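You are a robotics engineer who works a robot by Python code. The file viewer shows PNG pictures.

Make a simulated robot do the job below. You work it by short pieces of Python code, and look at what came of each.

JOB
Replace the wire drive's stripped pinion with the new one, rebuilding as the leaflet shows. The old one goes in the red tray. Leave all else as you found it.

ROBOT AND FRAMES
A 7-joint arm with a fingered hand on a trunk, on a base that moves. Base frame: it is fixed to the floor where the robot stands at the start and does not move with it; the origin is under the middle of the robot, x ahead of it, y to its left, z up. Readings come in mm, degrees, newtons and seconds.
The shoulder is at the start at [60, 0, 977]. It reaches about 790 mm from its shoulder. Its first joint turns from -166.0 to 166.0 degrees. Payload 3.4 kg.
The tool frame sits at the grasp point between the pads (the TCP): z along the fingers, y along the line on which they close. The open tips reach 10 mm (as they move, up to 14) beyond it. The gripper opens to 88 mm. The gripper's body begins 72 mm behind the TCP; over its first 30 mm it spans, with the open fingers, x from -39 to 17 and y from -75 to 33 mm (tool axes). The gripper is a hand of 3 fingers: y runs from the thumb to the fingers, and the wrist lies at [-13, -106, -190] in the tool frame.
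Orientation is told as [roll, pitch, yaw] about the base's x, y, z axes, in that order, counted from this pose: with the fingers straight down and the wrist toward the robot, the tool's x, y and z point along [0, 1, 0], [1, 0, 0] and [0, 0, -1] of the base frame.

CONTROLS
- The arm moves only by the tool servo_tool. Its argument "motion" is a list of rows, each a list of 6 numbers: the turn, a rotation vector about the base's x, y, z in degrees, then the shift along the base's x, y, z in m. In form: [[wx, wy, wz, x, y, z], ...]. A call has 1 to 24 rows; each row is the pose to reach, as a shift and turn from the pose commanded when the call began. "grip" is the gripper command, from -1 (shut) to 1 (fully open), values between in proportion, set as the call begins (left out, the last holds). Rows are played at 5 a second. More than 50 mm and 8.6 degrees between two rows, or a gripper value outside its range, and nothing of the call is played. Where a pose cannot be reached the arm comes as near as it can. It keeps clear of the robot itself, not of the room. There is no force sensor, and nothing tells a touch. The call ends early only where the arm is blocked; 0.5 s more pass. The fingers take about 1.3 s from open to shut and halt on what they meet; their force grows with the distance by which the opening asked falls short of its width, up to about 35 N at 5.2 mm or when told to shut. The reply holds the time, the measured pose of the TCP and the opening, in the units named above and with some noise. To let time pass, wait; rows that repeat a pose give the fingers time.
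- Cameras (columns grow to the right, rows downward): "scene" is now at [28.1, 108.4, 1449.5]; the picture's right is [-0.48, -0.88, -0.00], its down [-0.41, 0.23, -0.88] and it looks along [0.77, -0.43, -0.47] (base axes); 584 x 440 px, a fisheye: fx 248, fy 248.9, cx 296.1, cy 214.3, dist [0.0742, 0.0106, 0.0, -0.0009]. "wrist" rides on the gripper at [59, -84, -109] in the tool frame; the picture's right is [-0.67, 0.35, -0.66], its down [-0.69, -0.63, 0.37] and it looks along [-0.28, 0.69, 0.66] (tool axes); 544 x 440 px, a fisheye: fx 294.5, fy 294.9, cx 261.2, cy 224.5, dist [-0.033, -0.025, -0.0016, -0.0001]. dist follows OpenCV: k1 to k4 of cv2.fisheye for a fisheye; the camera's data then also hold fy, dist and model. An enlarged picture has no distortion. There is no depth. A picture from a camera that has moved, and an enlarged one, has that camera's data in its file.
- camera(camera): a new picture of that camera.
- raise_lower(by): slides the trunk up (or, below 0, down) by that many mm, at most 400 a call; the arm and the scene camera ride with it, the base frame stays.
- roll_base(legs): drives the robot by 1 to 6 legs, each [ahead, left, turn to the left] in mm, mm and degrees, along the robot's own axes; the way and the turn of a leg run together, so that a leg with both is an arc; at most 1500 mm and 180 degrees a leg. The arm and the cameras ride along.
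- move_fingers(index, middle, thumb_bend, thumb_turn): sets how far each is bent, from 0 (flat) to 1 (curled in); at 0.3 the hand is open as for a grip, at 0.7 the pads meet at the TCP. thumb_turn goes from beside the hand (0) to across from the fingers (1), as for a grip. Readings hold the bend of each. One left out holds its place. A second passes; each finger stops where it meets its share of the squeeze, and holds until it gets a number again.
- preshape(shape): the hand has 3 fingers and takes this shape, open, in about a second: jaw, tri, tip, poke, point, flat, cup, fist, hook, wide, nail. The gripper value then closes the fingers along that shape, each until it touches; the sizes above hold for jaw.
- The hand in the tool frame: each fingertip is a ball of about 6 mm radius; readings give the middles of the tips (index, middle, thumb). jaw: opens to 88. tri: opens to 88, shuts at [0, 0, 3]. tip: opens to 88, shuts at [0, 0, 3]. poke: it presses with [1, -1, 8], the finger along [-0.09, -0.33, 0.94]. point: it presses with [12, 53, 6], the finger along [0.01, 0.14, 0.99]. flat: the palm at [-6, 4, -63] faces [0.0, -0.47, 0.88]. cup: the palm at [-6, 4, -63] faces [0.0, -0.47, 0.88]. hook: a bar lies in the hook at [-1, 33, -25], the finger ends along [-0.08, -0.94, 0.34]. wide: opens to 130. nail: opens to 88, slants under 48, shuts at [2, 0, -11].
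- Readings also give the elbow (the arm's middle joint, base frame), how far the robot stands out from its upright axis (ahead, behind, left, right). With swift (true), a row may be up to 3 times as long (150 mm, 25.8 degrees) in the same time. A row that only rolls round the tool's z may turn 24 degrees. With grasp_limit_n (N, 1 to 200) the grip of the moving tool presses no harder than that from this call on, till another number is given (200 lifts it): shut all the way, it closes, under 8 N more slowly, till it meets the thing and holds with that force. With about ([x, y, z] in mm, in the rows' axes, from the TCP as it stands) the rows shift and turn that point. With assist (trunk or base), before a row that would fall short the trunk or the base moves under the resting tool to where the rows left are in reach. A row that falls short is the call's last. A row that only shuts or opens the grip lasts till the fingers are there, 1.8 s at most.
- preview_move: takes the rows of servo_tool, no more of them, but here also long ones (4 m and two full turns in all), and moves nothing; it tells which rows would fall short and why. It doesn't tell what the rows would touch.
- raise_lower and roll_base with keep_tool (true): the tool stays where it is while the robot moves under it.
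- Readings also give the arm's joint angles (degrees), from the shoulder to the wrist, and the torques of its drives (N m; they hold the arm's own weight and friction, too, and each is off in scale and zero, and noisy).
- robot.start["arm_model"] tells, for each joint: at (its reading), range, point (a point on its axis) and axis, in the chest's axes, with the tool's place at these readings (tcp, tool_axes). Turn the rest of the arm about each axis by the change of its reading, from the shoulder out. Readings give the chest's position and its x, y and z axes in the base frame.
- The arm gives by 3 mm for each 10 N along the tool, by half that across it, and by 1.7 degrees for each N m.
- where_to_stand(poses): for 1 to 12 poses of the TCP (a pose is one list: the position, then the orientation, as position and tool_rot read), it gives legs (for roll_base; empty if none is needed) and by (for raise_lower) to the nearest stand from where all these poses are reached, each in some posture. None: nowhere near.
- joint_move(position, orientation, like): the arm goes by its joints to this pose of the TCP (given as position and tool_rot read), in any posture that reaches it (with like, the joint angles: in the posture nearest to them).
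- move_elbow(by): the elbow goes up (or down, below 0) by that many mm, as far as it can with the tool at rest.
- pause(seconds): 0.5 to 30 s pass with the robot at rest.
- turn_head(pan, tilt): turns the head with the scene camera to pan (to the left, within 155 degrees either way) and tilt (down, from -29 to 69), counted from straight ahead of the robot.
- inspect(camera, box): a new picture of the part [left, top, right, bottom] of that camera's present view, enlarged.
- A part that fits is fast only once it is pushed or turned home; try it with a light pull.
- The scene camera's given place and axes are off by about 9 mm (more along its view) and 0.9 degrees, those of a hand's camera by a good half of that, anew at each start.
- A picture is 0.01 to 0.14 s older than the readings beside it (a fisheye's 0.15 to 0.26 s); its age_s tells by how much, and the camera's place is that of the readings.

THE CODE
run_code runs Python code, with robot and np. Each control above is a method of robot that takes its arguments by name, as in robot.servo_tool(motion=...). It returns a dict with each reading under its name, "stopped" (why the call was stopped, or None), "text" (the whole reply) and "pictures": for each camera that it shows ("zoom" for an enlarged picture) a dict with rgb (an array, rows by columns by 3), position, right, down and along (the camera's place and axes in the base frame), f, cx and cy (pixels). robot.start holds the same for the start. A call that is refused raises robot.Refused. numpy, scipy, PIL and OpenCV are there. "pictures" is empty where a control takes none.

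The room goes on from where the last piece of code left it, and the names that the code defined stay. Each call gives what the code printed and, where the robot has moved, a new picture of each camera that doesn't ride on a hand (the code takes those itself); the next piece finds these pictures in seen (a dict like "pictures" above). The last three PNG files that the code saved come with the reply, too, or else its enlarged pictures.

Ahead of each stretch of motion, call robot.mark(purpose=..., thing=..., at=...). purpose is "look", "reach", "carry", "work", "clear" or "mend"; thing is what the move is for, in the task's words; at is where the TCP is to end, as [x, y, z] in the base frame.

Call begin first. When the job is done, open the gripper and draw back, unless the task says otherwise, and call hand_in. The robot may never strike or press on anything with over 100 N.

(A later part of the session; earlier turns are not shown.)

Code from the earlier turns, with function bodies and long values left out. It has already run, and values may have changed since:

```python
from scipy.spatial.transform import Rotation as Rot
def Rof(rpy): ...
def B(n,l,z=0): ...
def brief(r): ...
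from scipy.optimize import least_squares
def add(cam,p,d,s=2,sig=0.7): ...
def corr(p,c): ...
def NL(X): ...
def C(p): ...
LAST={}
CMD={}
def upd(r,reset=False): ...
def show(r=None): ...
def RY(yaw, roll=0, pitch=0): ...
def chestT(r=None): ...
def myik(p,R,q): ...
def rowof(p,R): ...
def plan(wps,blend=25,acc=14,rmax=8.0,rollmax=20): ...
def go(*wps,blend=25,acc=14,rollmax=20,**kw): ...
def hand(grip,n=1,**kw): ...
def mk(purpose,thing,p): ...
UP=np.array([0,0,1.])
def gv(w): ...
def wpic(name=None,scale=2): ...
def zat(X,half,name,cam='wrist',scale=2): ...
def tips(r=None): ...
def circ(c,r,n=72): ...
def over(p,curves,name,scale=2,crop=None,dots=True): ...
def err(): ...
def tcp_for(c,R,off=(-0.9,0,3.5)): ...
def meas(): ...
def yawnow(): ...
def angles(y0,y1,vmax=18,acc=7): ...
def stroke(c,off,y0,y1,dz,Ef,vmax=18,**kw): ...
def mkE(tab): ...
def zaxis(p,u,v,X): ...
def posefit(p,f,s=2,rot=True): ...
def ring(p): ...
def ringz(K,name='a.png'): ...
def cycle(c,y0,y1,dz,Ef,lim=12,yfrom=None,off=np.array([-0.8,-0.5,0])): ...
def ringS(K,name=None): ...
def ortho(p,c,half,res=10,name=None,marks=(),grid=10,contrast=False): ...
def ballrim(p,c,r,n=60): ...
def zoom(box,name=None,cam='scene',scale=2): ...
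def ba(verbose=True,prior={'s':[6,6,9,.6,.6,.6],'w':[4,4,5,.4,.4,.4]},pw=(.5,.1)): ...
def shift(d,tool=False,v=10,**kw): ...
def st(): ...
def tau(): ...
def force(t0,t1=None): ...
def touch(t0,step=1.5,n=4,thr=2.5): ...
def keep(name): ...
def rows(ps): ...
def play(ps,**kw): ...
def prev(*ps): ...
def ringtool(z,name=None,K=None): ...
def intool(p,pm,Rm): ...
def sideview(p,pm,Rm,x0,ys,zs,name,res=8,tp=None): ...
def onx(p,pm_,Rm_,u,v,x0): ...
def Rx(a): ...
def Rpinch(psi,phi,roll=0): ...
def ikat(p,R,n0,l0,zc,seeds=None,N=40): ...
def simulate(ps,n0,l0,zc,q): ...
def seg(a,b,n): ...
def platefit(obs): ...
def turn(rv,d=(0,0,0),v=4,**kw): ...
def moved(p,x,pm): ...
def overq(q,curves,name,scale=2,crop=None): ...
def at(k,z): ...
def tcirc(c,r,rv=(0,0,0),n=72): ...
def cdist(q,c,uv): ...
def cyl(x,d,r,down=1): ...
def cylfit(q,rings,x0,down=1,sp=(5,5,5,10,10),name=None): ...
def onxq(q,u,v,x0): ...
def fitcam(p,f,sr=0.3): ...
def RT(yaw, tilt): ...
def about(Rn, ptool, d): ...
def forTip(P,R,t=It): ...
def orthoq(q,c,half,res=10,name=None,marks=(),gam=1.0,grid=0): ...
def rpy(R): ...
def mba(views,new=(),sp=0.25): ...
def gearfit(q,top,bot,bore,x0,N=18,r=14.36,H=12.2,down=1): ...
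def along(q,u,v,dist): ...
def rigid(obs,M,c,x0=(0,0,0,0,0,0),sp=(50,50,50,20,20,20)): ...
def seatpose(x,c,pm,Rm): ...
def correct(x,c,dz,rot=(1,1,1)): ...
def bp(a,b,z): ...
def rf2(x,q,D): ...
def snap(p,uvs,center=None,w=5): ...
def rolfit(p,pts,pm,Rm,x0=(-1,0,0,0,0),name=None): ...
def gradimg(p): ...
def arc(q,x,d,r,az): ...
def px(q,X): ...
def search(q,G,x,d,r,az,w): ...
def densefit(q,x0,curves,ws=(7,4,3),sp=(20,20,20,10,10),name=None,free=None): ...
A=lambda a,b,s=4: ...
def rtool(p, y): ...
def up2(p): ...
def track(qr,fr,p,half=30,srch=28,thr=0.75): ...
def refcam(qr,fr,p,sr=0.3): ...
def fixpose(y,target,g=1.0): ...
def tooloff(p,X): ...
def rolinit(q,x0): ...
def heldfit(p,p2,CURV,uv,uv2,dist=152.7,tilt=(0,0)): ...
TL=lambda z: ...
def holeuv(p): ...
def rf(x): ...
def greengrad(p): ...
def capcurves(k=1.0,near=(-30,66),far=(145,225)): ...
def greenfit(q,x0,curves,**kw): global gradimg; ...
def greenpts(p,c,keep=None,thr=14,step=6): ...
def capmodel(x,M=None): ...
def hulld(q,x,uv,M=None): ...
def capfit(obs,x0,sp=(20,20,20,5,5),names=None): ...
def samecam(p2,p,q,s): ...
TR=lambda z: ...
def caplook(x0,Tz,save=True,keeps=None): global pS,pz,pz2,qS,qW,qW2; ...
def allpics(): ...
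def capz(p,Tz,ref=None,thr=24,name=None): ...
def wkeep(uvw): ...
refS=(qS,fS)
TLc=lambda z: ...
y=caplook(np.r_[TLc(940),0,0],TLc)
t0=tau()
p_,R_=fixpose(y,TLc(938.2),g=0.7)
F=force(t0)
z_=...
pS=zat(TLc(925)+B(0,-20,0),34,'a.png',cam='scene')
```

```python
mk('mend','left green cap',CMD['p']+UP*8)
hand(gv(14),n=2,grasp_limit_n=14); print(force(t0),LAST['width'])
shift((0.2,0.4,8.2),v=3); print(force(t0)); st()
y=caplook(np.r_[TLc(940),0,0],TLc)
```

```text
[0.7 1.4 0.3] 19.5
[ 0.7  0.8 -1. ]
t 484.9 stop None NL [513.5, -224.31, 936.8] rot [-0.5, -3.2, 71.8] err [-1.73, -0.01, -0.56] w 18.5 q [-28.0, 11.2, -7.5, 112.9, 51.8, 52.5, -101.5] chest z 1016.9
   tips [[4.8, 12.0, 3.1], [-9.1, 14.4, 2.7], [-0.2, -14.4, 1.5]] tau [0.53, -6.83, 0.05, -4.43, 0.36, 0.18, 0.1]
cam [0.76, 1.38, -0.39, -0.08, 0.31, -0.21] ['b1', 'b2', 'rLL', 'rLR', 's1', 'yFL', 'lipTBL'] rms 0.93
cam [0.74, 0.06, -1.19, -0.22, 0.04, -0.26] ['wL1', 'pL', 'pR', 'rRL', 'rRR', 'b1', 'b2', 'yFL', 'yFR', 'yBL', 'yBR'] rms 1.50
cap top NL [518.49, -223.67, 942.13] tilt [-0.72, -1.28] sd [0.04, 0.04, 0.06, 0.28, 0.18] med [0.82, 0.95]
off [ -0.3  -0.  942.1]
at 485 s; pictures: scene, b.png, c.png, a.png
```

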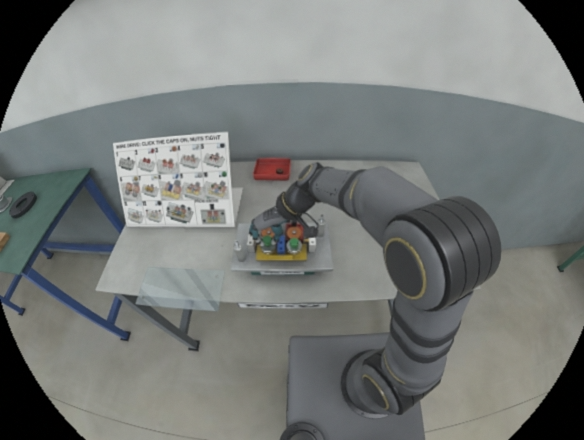

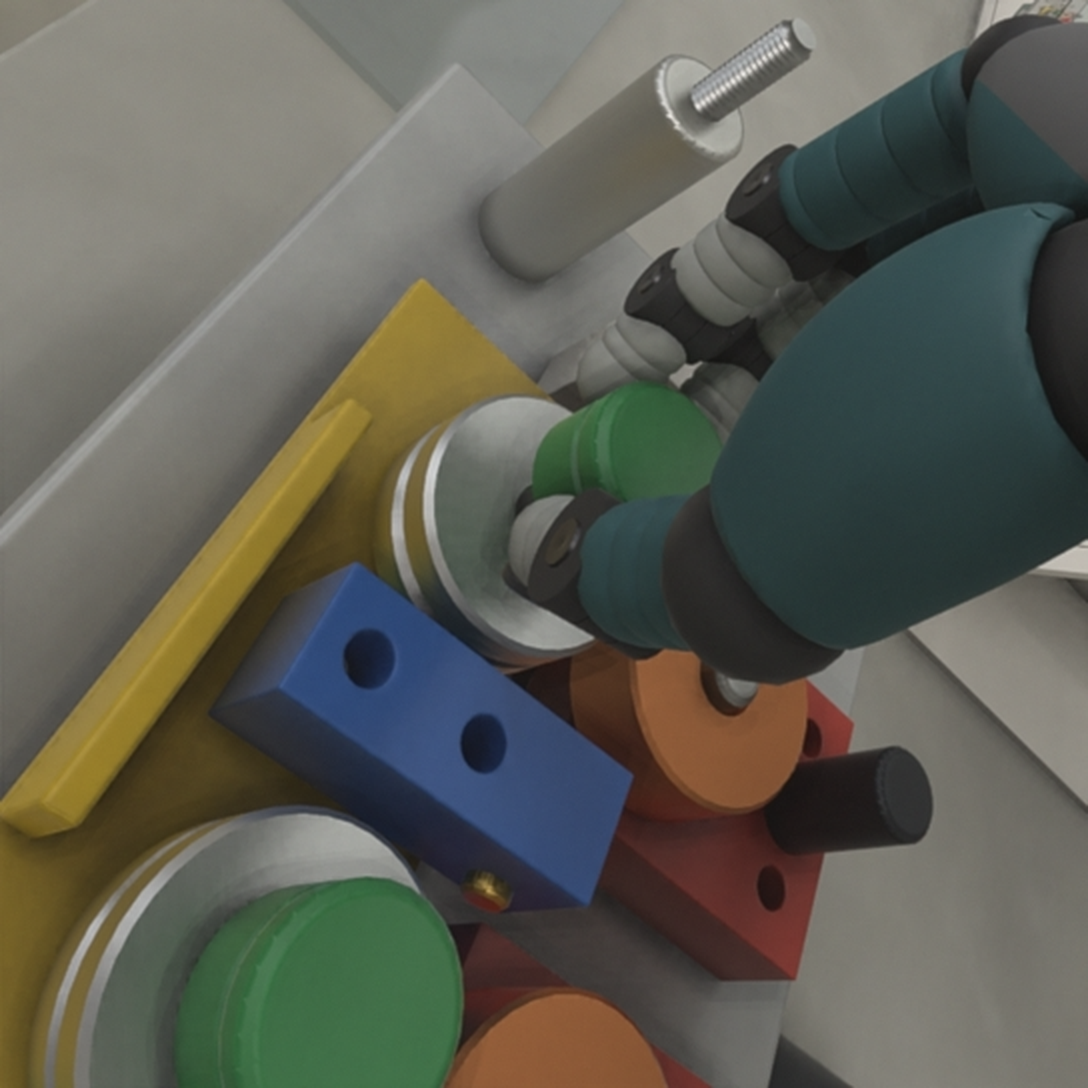

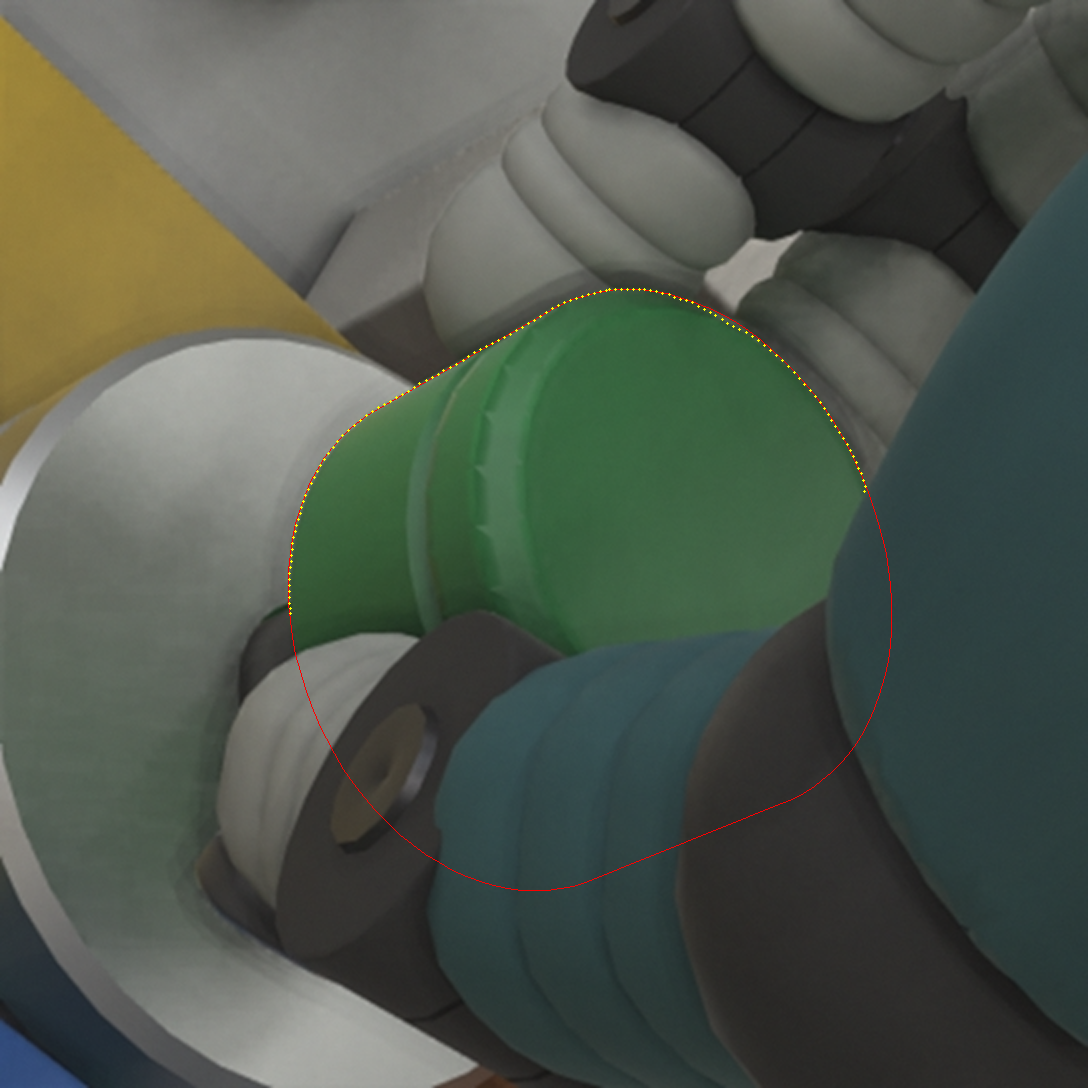

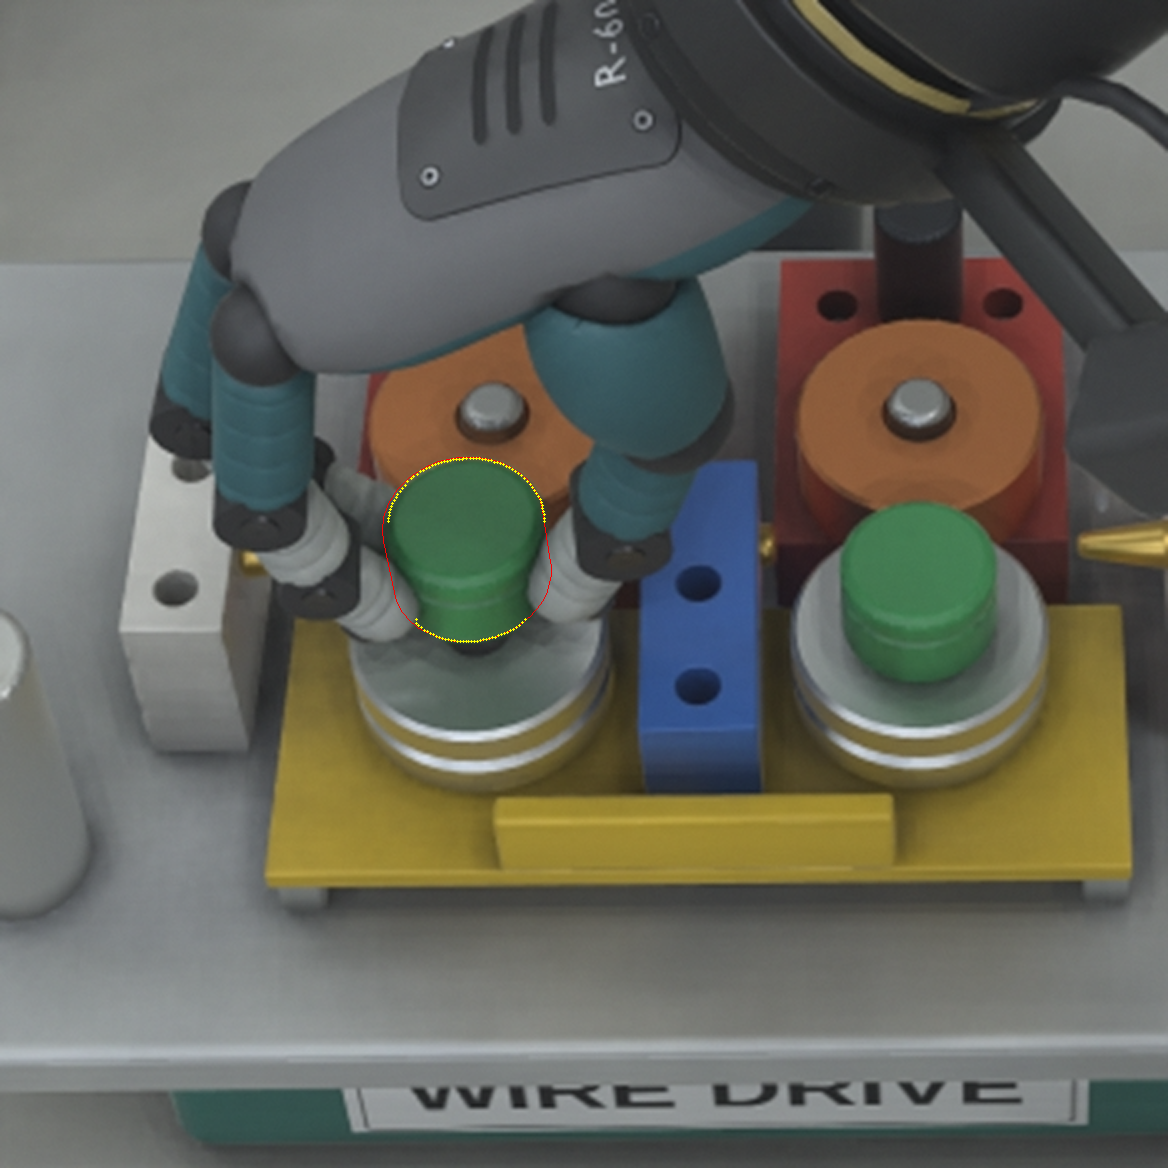

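```python
t0=tau()
p_,R_=fixpose(y,TLc(939),g=0.8)
mk('work','left green cap',p_-UP*9.5)
play([(p_,R_),(p_-UP*2,R_),(p_-UP*4.5,R_),(p_-UP*7,R_)])
def rep():
    global pS
    F=force(t0); pS=zat(TLc(925)+B(0,-20,0),34,'a.png',cam='scene')
    import io,contextlib
    with contextlib.redirect_stdout(io.StringIO()): a=capz(pS,TLc); b=capz(pS,TR)
    print('cmd %.1f'%CMD['p'][2],'read',NL(LAST['position']),'F',F,'left %.2f right %.2f diff %.2f'%(a,b,a-b)); return F,a-b
rep()
for i in range(6):
    play([(CMD['p']-UP*1.8,CMD['R'])]); F,d=rep()
    if F[2]>19: break
```

```text
cmd 927.3 read [ 514.7 -224.8  926.9] F [-0.8  0.   1.6] left 933.35 right 929.63 diff 3.72
cmd 925.5 read [ 515.2 -224.5  925.3] F [-1.3  0.5  2. ] left 931.66 right 929.64 diff 2.02
cmd 923.7 read [ 514.7 -224.5  924.8] F [-0.7  0.6  3.4] left 930.86 right 929.65 diff 1.21
cmd 921.9 read [ 514.5 -223.4  925.2] F [-2.3  0.2  7.5] left 930.90 right 929.65 diff 1.25
cmd 920.1 read [ 514.5 -223.6  925. ] F [-2.7 -0.2 12.4] left 930.89 right 929.64 diff 1.25
cmd 918.3 read [ 514.5 -223.7  924.9] F [-2.5  0.2 15. ] left 930.92 right 929.68 diff 1.24
cmd 916.5 read [ 514.4 -223.7  924.7] F [-0.7 -0.9 18.7] left 930.88 right 929.71 diff 1.17
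at 489 s; pictures: scene, a.png
```

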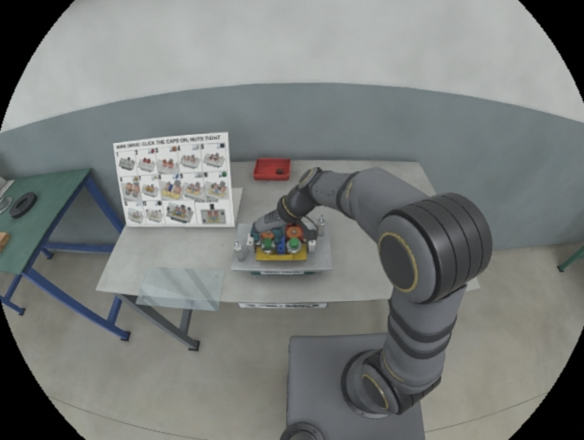

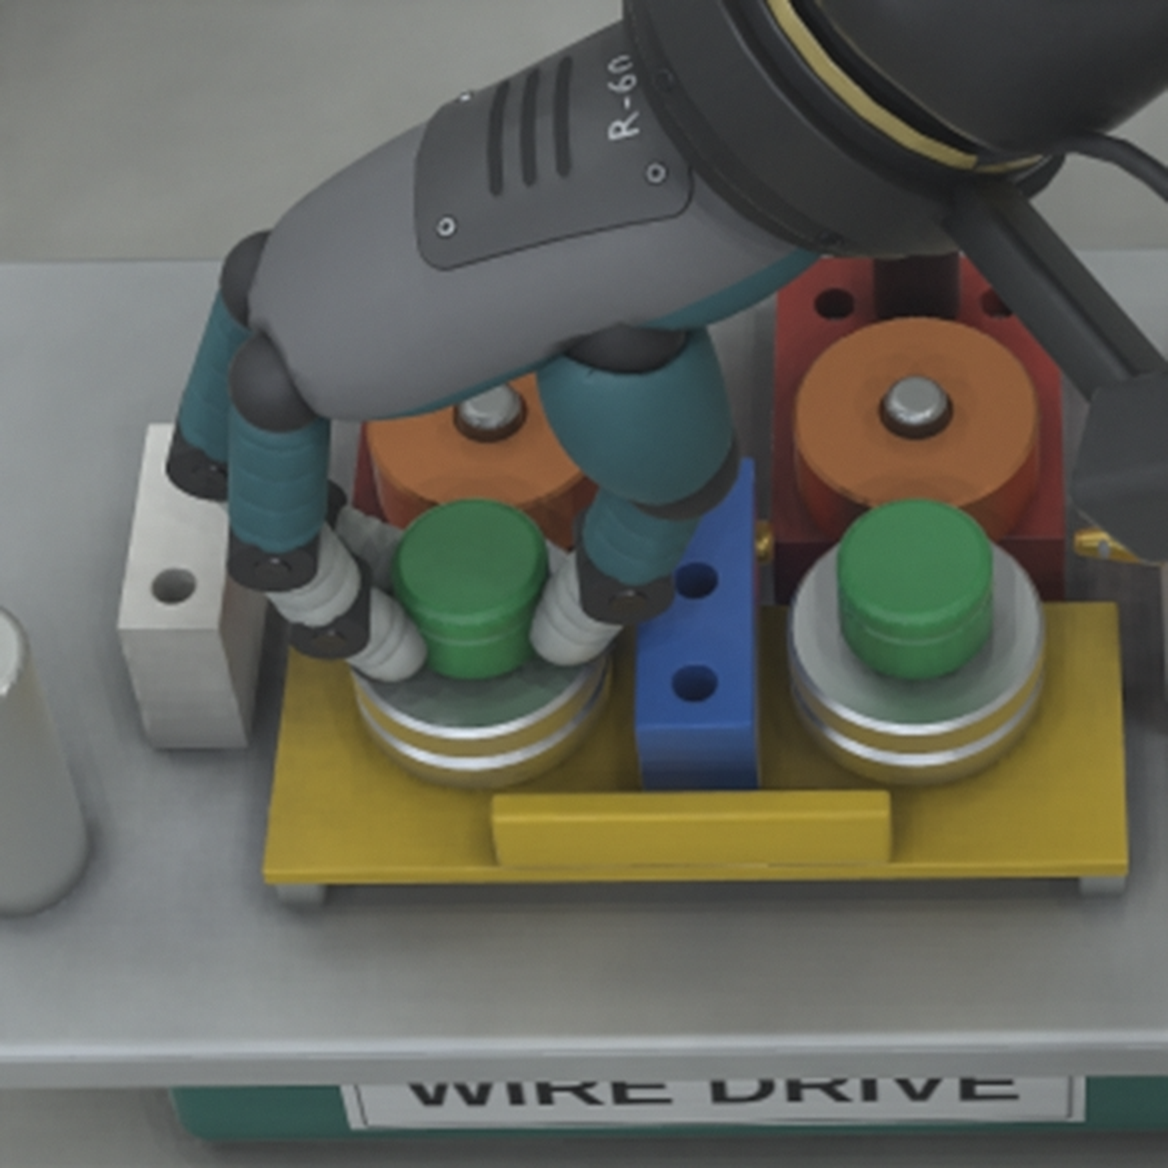

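```python
mk('mend','left green cap',CMD['p']+UP*12)
shift((0,0,8.8),v=5); print(force(t0),NL(LAST['position']))
hand(gv(27))
shift((0.3,0.3,3.8),v=4); rep()
hand(gv(14),grasp_limit_n=14); rep(); st()
pz2=zat(CMD['p']-UP*3,45,'c.png')
```

```text
[-0.9 -0.4  1.2] [ 515.4 -224.5  926. ]
cmd 929.1 read [ 513.9 -223.9  930.2] F [ 0.1  0.3 -0.3] left 931.12 right 929.60 diff 1.51
cmd 929.1 read [ 513.6 -224.2  929.9] F [-1.1 -0.6 -1.1] left 931.10 right 929.64 diff 1.45
t 493.2 stop None NL [513.56, -224.18, 929.9] rot [0.4, -3.7, 71.8] err [-2.22, -0.23, 0.82] w 19.1 q [-27.2, 12.7, -7.1, 112.9, 53.0, 52.7, -102.9] chest z 1016.5
   tips [[4.6, 13.5, 1.1], [-10.6, 15.6, 2.6], [0.5, -15.7, 2.1]] tau [0.5, -7.18, -0.07, -5.33, 0.57, 0.03, 0.1]
at 493 s; pictures: scene, a.png, c.png
```

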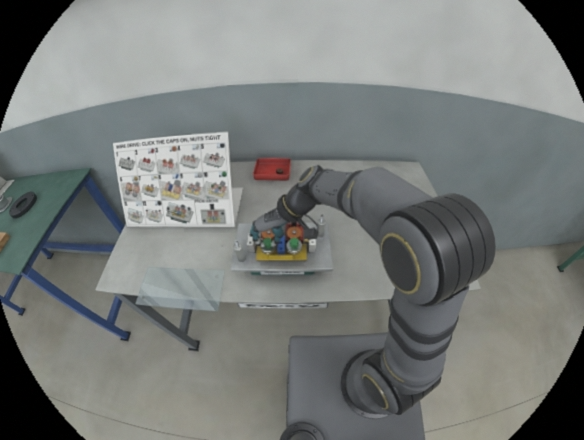

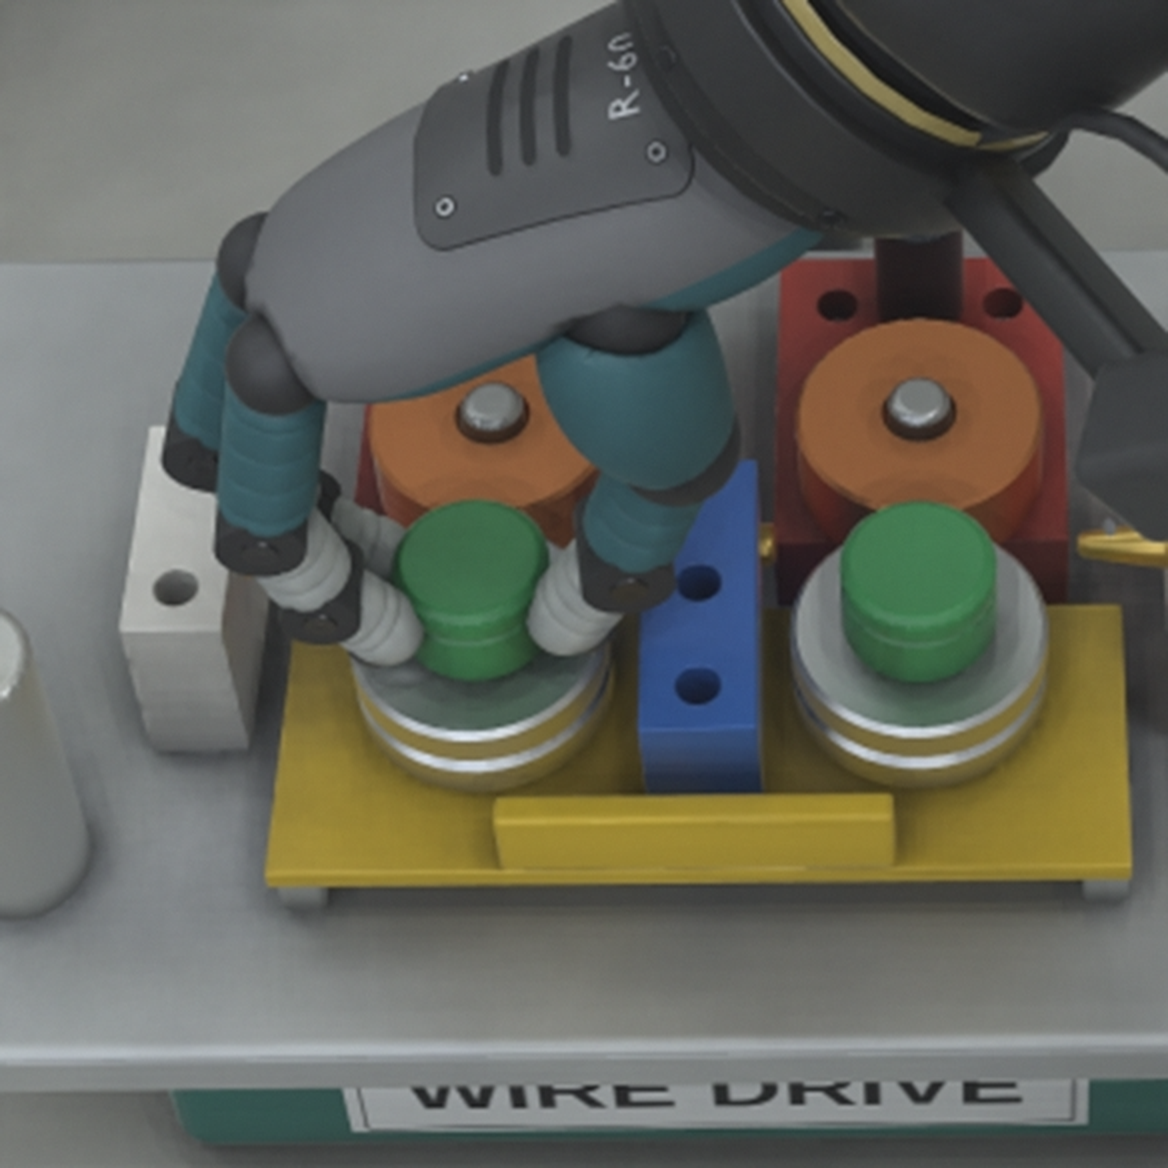

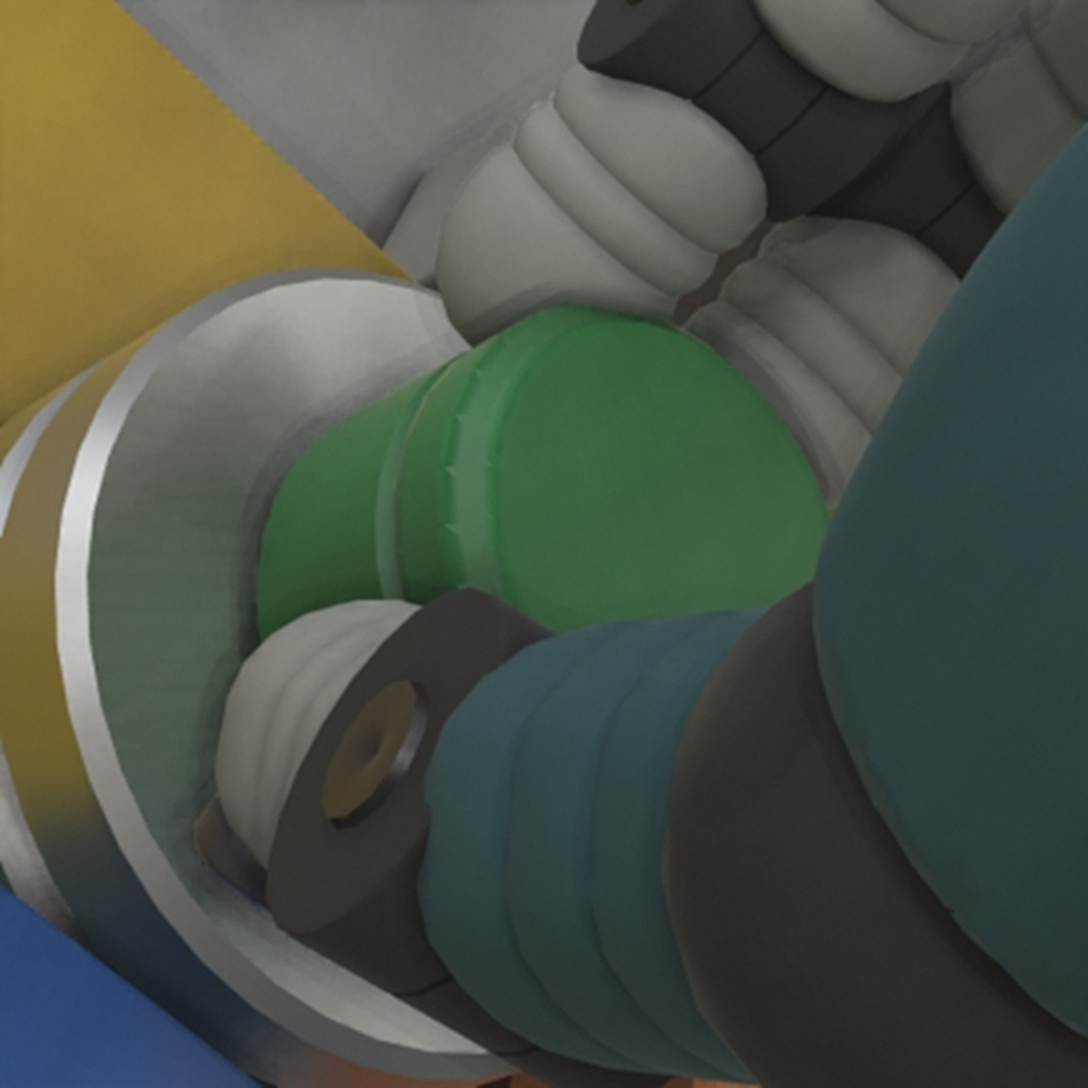

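```python
mk('work','left green cap',CMD['p']-UP*2)
for i in range(5):
    play([(CMD['p']-UP*1.8,CMD['R'])]); F,d=rep()
    if F[2]>13: break
```

```text
cmd 927.3 read [ 514.2 -224.4  928.6] F [-2.4 -0.8  2.5] left 931.10 right 929.64 diff 1.46
cmd 925.5 read [ 514.5 -224.1  926.4] F [-3.5 -2.7  6.8] left 931.11 right 929.66 diff 1.45
cmd 923.7 read [ 514.5 -224.3  925.9] F [-2.9 -0.4  9.4] left 931.10 right 929.62 diff 1.48
cmd 921.9 read [ 514.  -225.1  927.1] F [-3.2 -0.  11.9] left 931.10 right 929.65 diff 1.46
cmd 920.1 read [ 513.9 -225.1  926.7] F [-3.1  0.3 14.2] left 931.11 right 929.63 diff 1.48
at 496 s; pictures: scene, a.png
```

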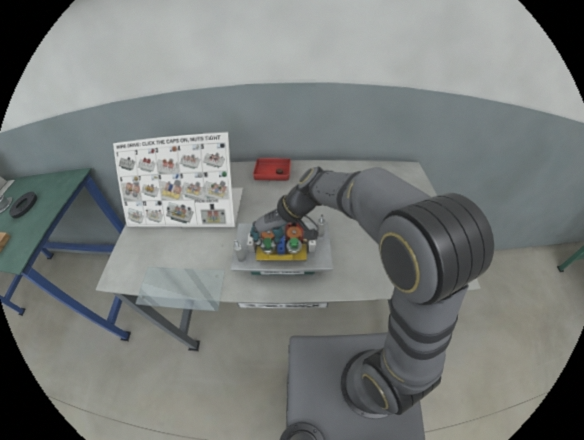

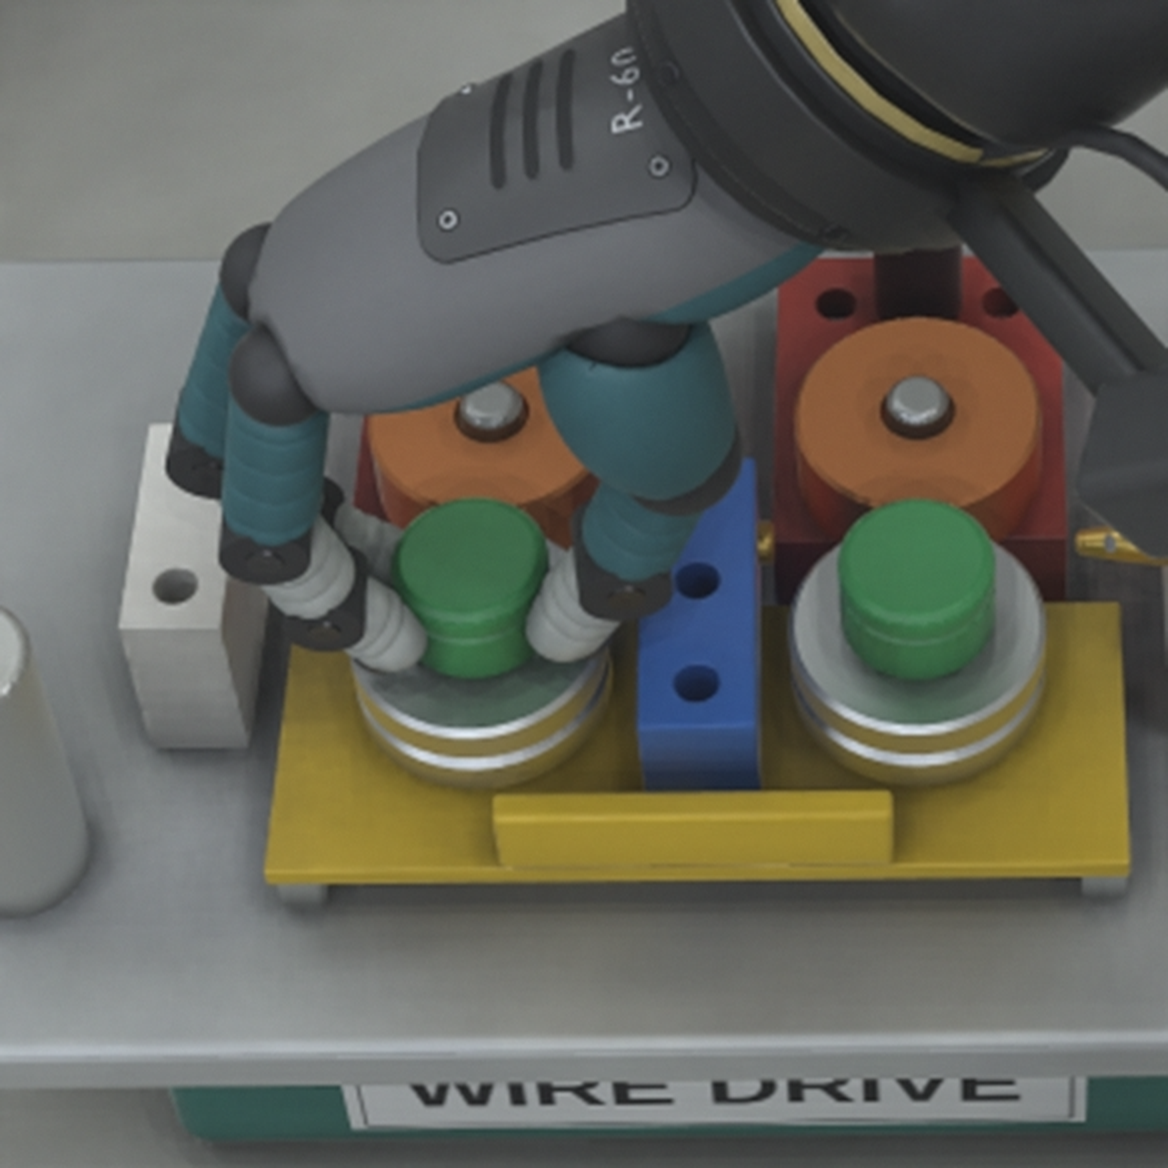

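```python
def twist(deg,d=(0,0,0),n=2):
    c=CMD['p']+CMD['R']@np.array([-3,0.6,0]); ps=[]
    for k in range(1,n+1):
        Rz=Rot.from_euler('z',deg*k/n,degrees=True).as_matrix(); ps.append((c+Rz@(CMD['p']-c)+B(*d)*k/n,Rz@CMD['R']))
    play(ps)
twist(-10,(-0.7,0,0)); rep(); st()
pz2=zat(CMD['p']-UP*3,45,'c.png')
```

```text
cmd 920.1 read [ 513.4 -223.1  925.2] F [-2.7 -1.2 14.7] left 931.10 right 929.60 diff 1.50
t 497.7 stop None NL [513.41, -223.08, 925.2] rot [0.3, -4.0, 61.7] err [-1.62, 0.35, 5.12] w 18.6 q [-28.3, 9.2, -6.7, 118.1, 55.9, 44.1, -97.4] chest z 1016.1
   tips [[4.4, 10.4, 1.6], [-9.9, 15.0, 3.2], [-1.6, -14.5, 2.0]] tau [0.38, -0.57, -0.7, -1.17, -0.77, -0.65, -0.03]
at 498 s; pictures: scene, a.png, c.png
```

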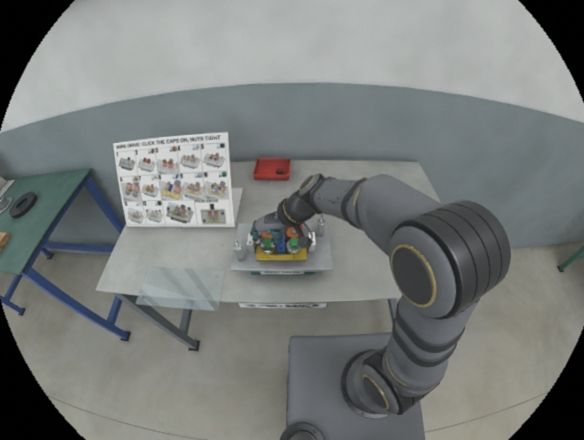

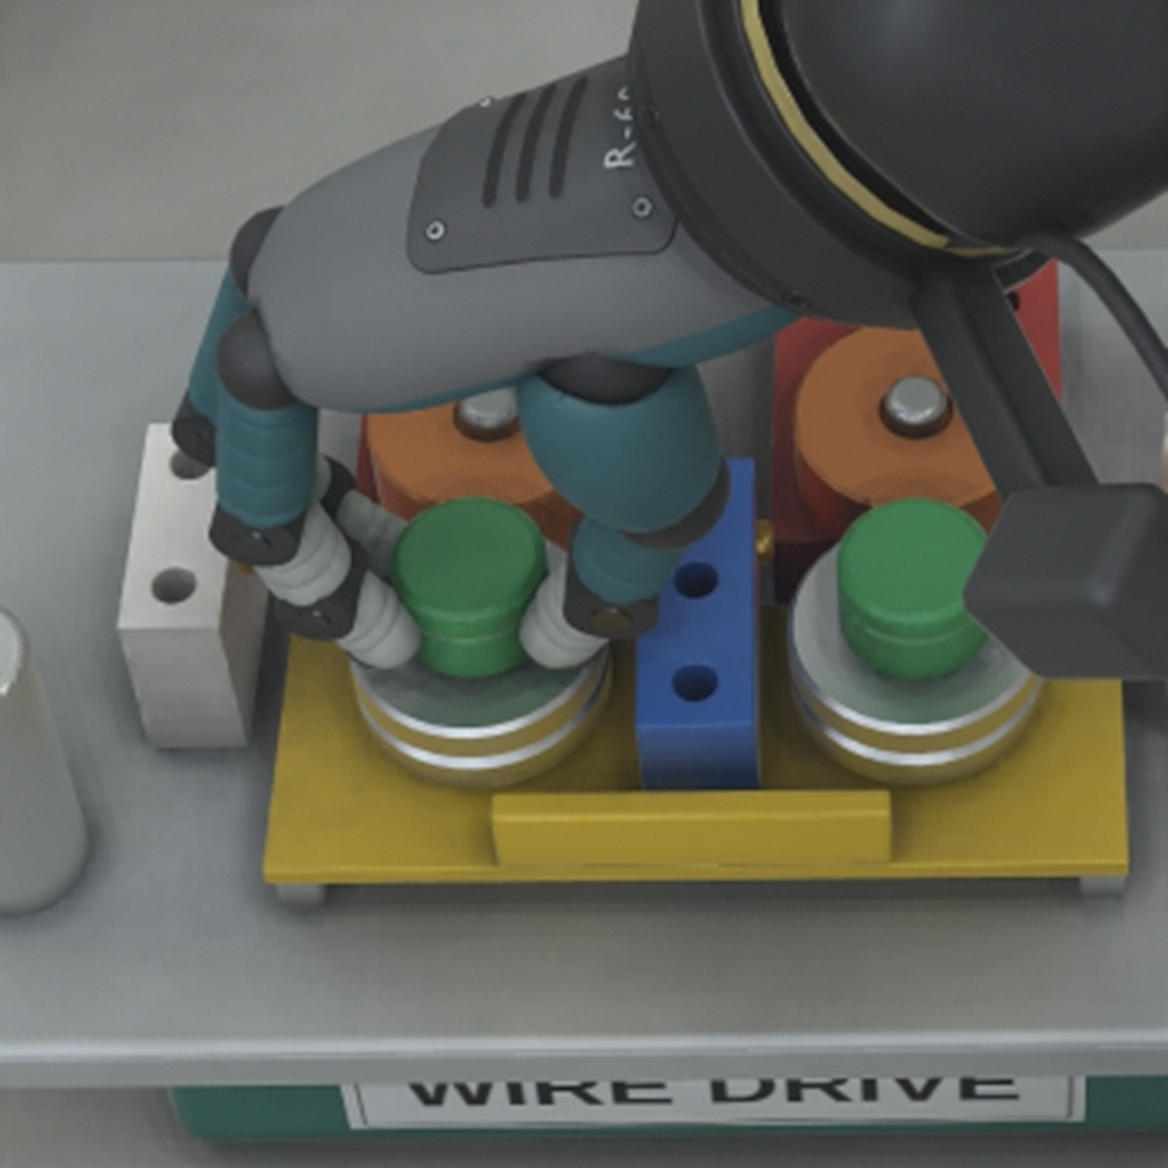

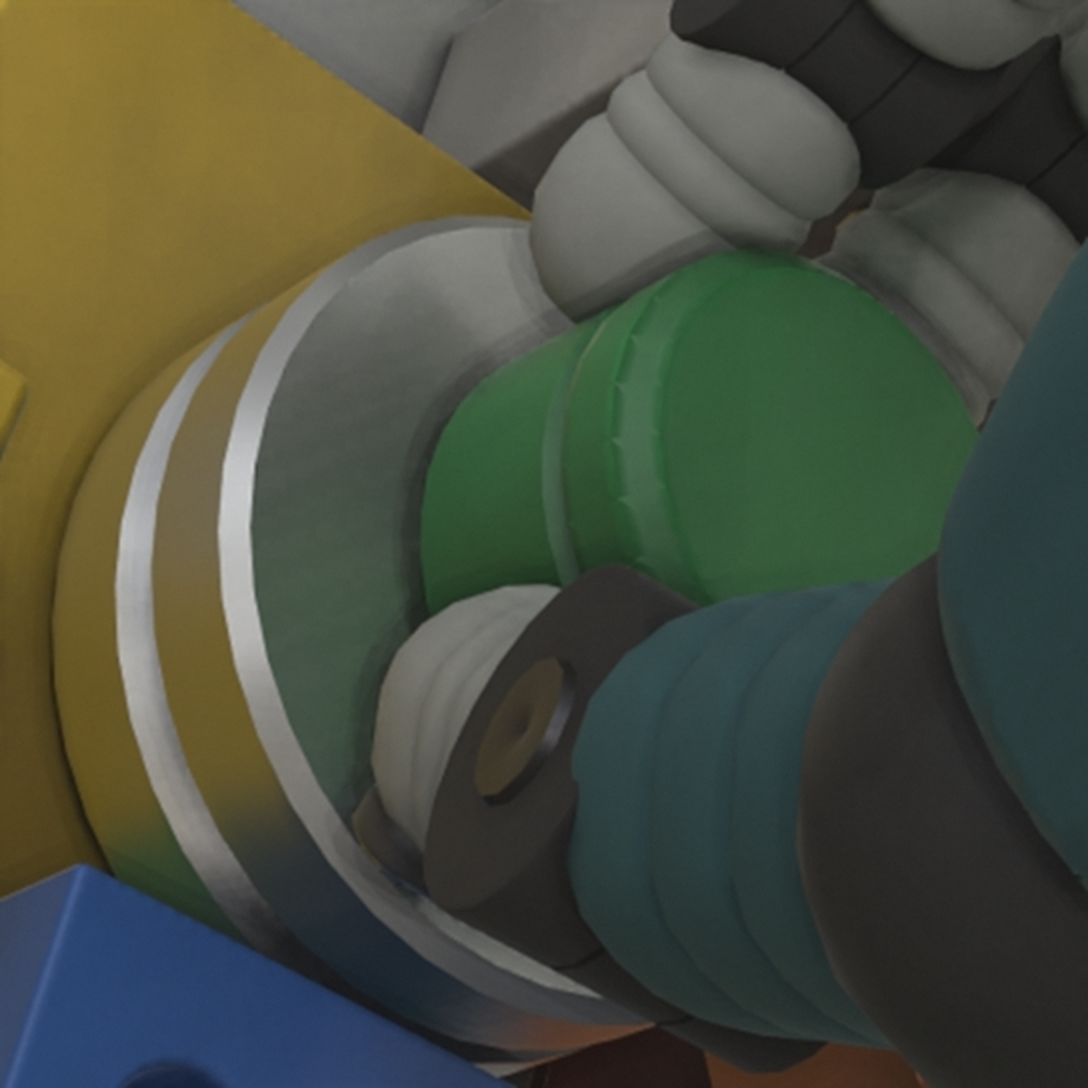

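```python
mk('mend','left green cap',TLc(945))
shift((0.3,0,7.5),v=5); print(force(t0),NL(LAST['position']))
hand(gv(27),grasp_limit_n=30)
Rp_=RT(82,1.0); pc=np.array([-1.6,1.2,0])
pt_=TLc(947)-Rp_@pc+B(-1.0,0,0)
go((CMD['p']+UP*12,CMD['R'],8),(pt_,Rp_,8)); hand(-1); st()
t0=tau(); rep()
pz2=zat(CMD['p']-UP*8,50,'c.png')
```

```text
[-3.6  0.3  1.9] [ 513.7 -222.7  927.6]
t 502.8 stop None NL [515.84, -226.27, 944.9] rot [0.1, -1.0, 63.8] err [-0.21, -1.66, -2.08] w 0.0 q [-29.2, 8.1, -7.1, 114.1, 47.9, 47.9, -90.2] chest z 1018.2
   tips [[3.0, -0.1, 2.6], [-8.7, 0.0, 2.8], [-1.9, -4.3, 2.0]] tau [0.43, -6.06, -0.06, -4.79, 0.4, 0.02, 0.07]
cmd 947.0 read [ 515.8 -226.3  944.9] F [0. 0. 0.] left 917.50 right 929.61 diff -12.11
at 503 s; pictures: scene, a.png, c.png
```

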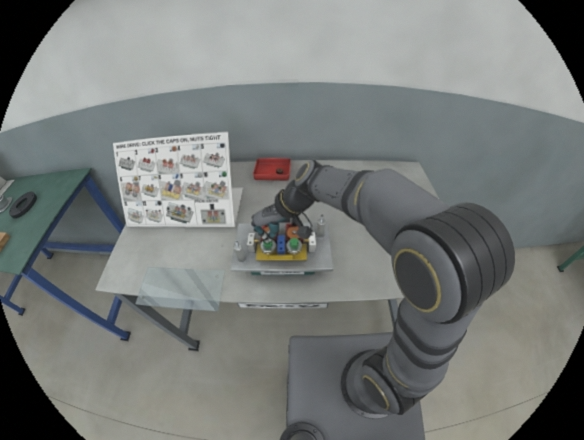

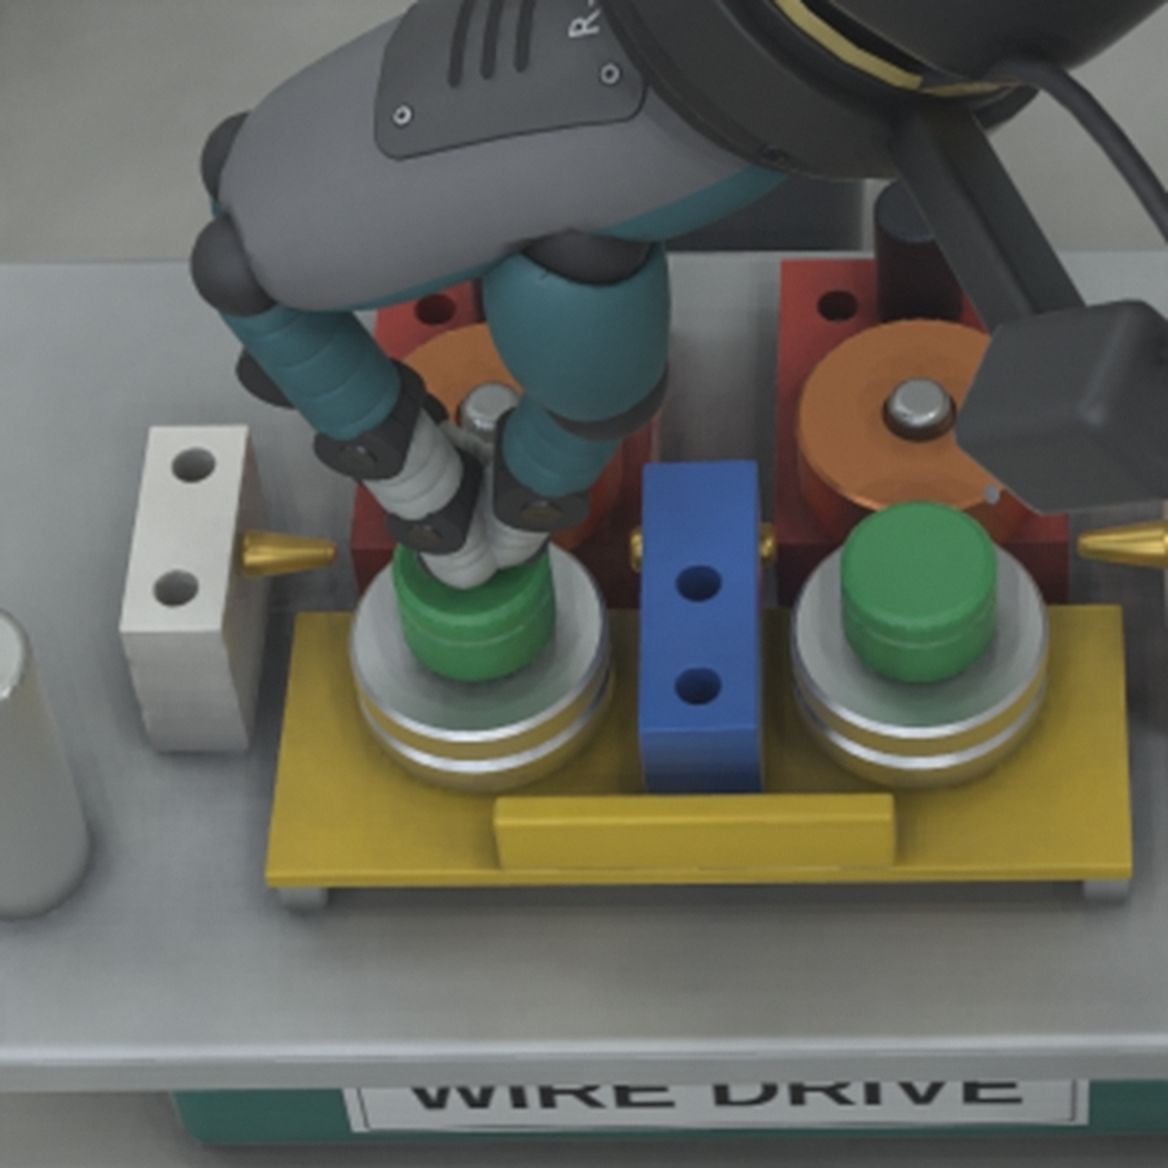

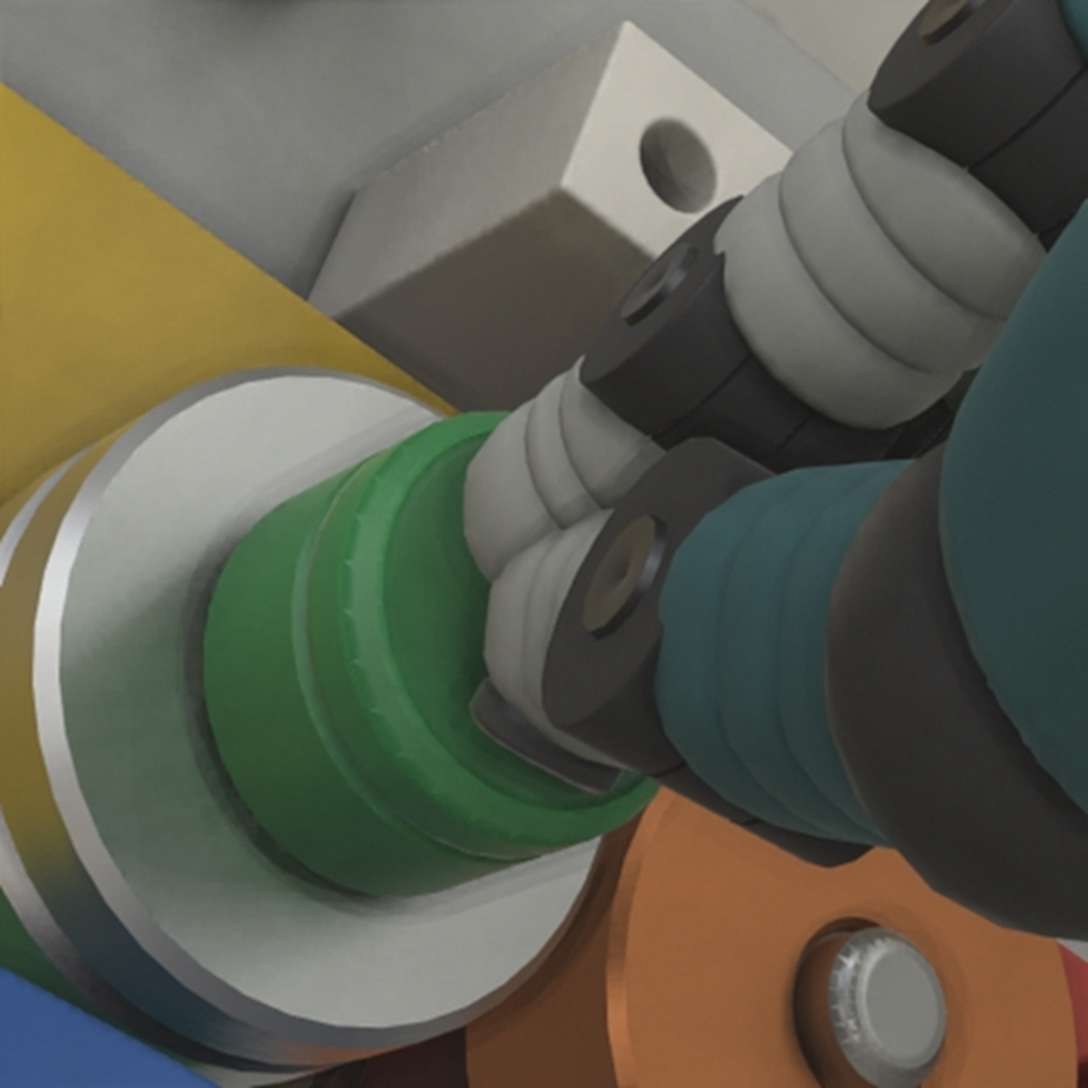

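```python
import io,contextlib
def capzlow(p,Tz,q):
    cs=px(q,(Tz(921)+B(-9,0,0))[None])[0]
    uv=greenpts(p,cs,step=2,thr=24); v1=uv[:,1].max(); sc=np.ptp(px(q,circ(Tz(929),12))[:,0]); lo=uv[uv[:,1]>v1-0.22*sc]
    s=least_squares(lambda z:hulld(q,np.r_[Tz(929.5+z[0])+B(0,z[1],0),0,0],lo),[0,0],loss='soft_l1'); return 929.5+s.x[0]
def rep2():
    global pS
    F=force(t0); pS=zat(TLc(925)+B(0,-20,0),34,'a.png',cam='scene')
    with contextlib.redirect_stdout(io.StringIO()): q,_=refcam(*refS,pS); a=capzlow(pS,TLc,q); b=capzlow(pS,TR,q)
    print('cmd %.1f'%CMD['p'][2],'read',NL(LAST['position']),'F',F,'left %.2f right %.2f diff %.2f'%(a,b,a-b)); return F,a-b
F,d0=rep2()
mk('work','left green cap',TLc(940))
shift((0,1.8,-7),v=4); F,d=rep2()
for i in range(7):
    play([(CMD['p']-UP*2.2,CMD['R'])]); F,d=rep2()
    if F[2]>24 or d<d0-1.1: break
pz2=zat(CMD['p']-UP*8,50,'c.png')
```

```text
cmd 947.0 read [ 515.8 -226.3  944.9] F [0. 0. 0.] left 931.75 right 930.28 diff 1.47
cmd 940.0 read [ 515.3 -223.2  941. ] F [ 0.2 -0.6  3.6] left 931.75 right 930.30 diff 1.45
cmd 937.8 read [ 515.1 -223.1  939.6] F [ 0.8 -0.7  7.5] left 931.71 right 930.29 diff 1.43
cmd 935.6 read [ 515.1 -223.3  939.5] F [ 0.8  0.3 10.5] left 931.69 right 930.24 diff 1.46
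cmd 933.4 read [ 515.1 -223.4  939.3] F [ 0.7  0.4 16.8] left 931.72 right 930.30 diff 1.42
cmd 931.2 read [ 515.  -223.4  939.3] F [ 0.4  0.3 21.2] left 931.71 right 930.34 diff 1.37
cmd 929.0 read [ 515.  -223.4  939.2] F [ 0.2 -1.1 25.5] left 931.67 right 930.31 diff 1.36
at 506 s; pictures: scene, a.png, c.png
```

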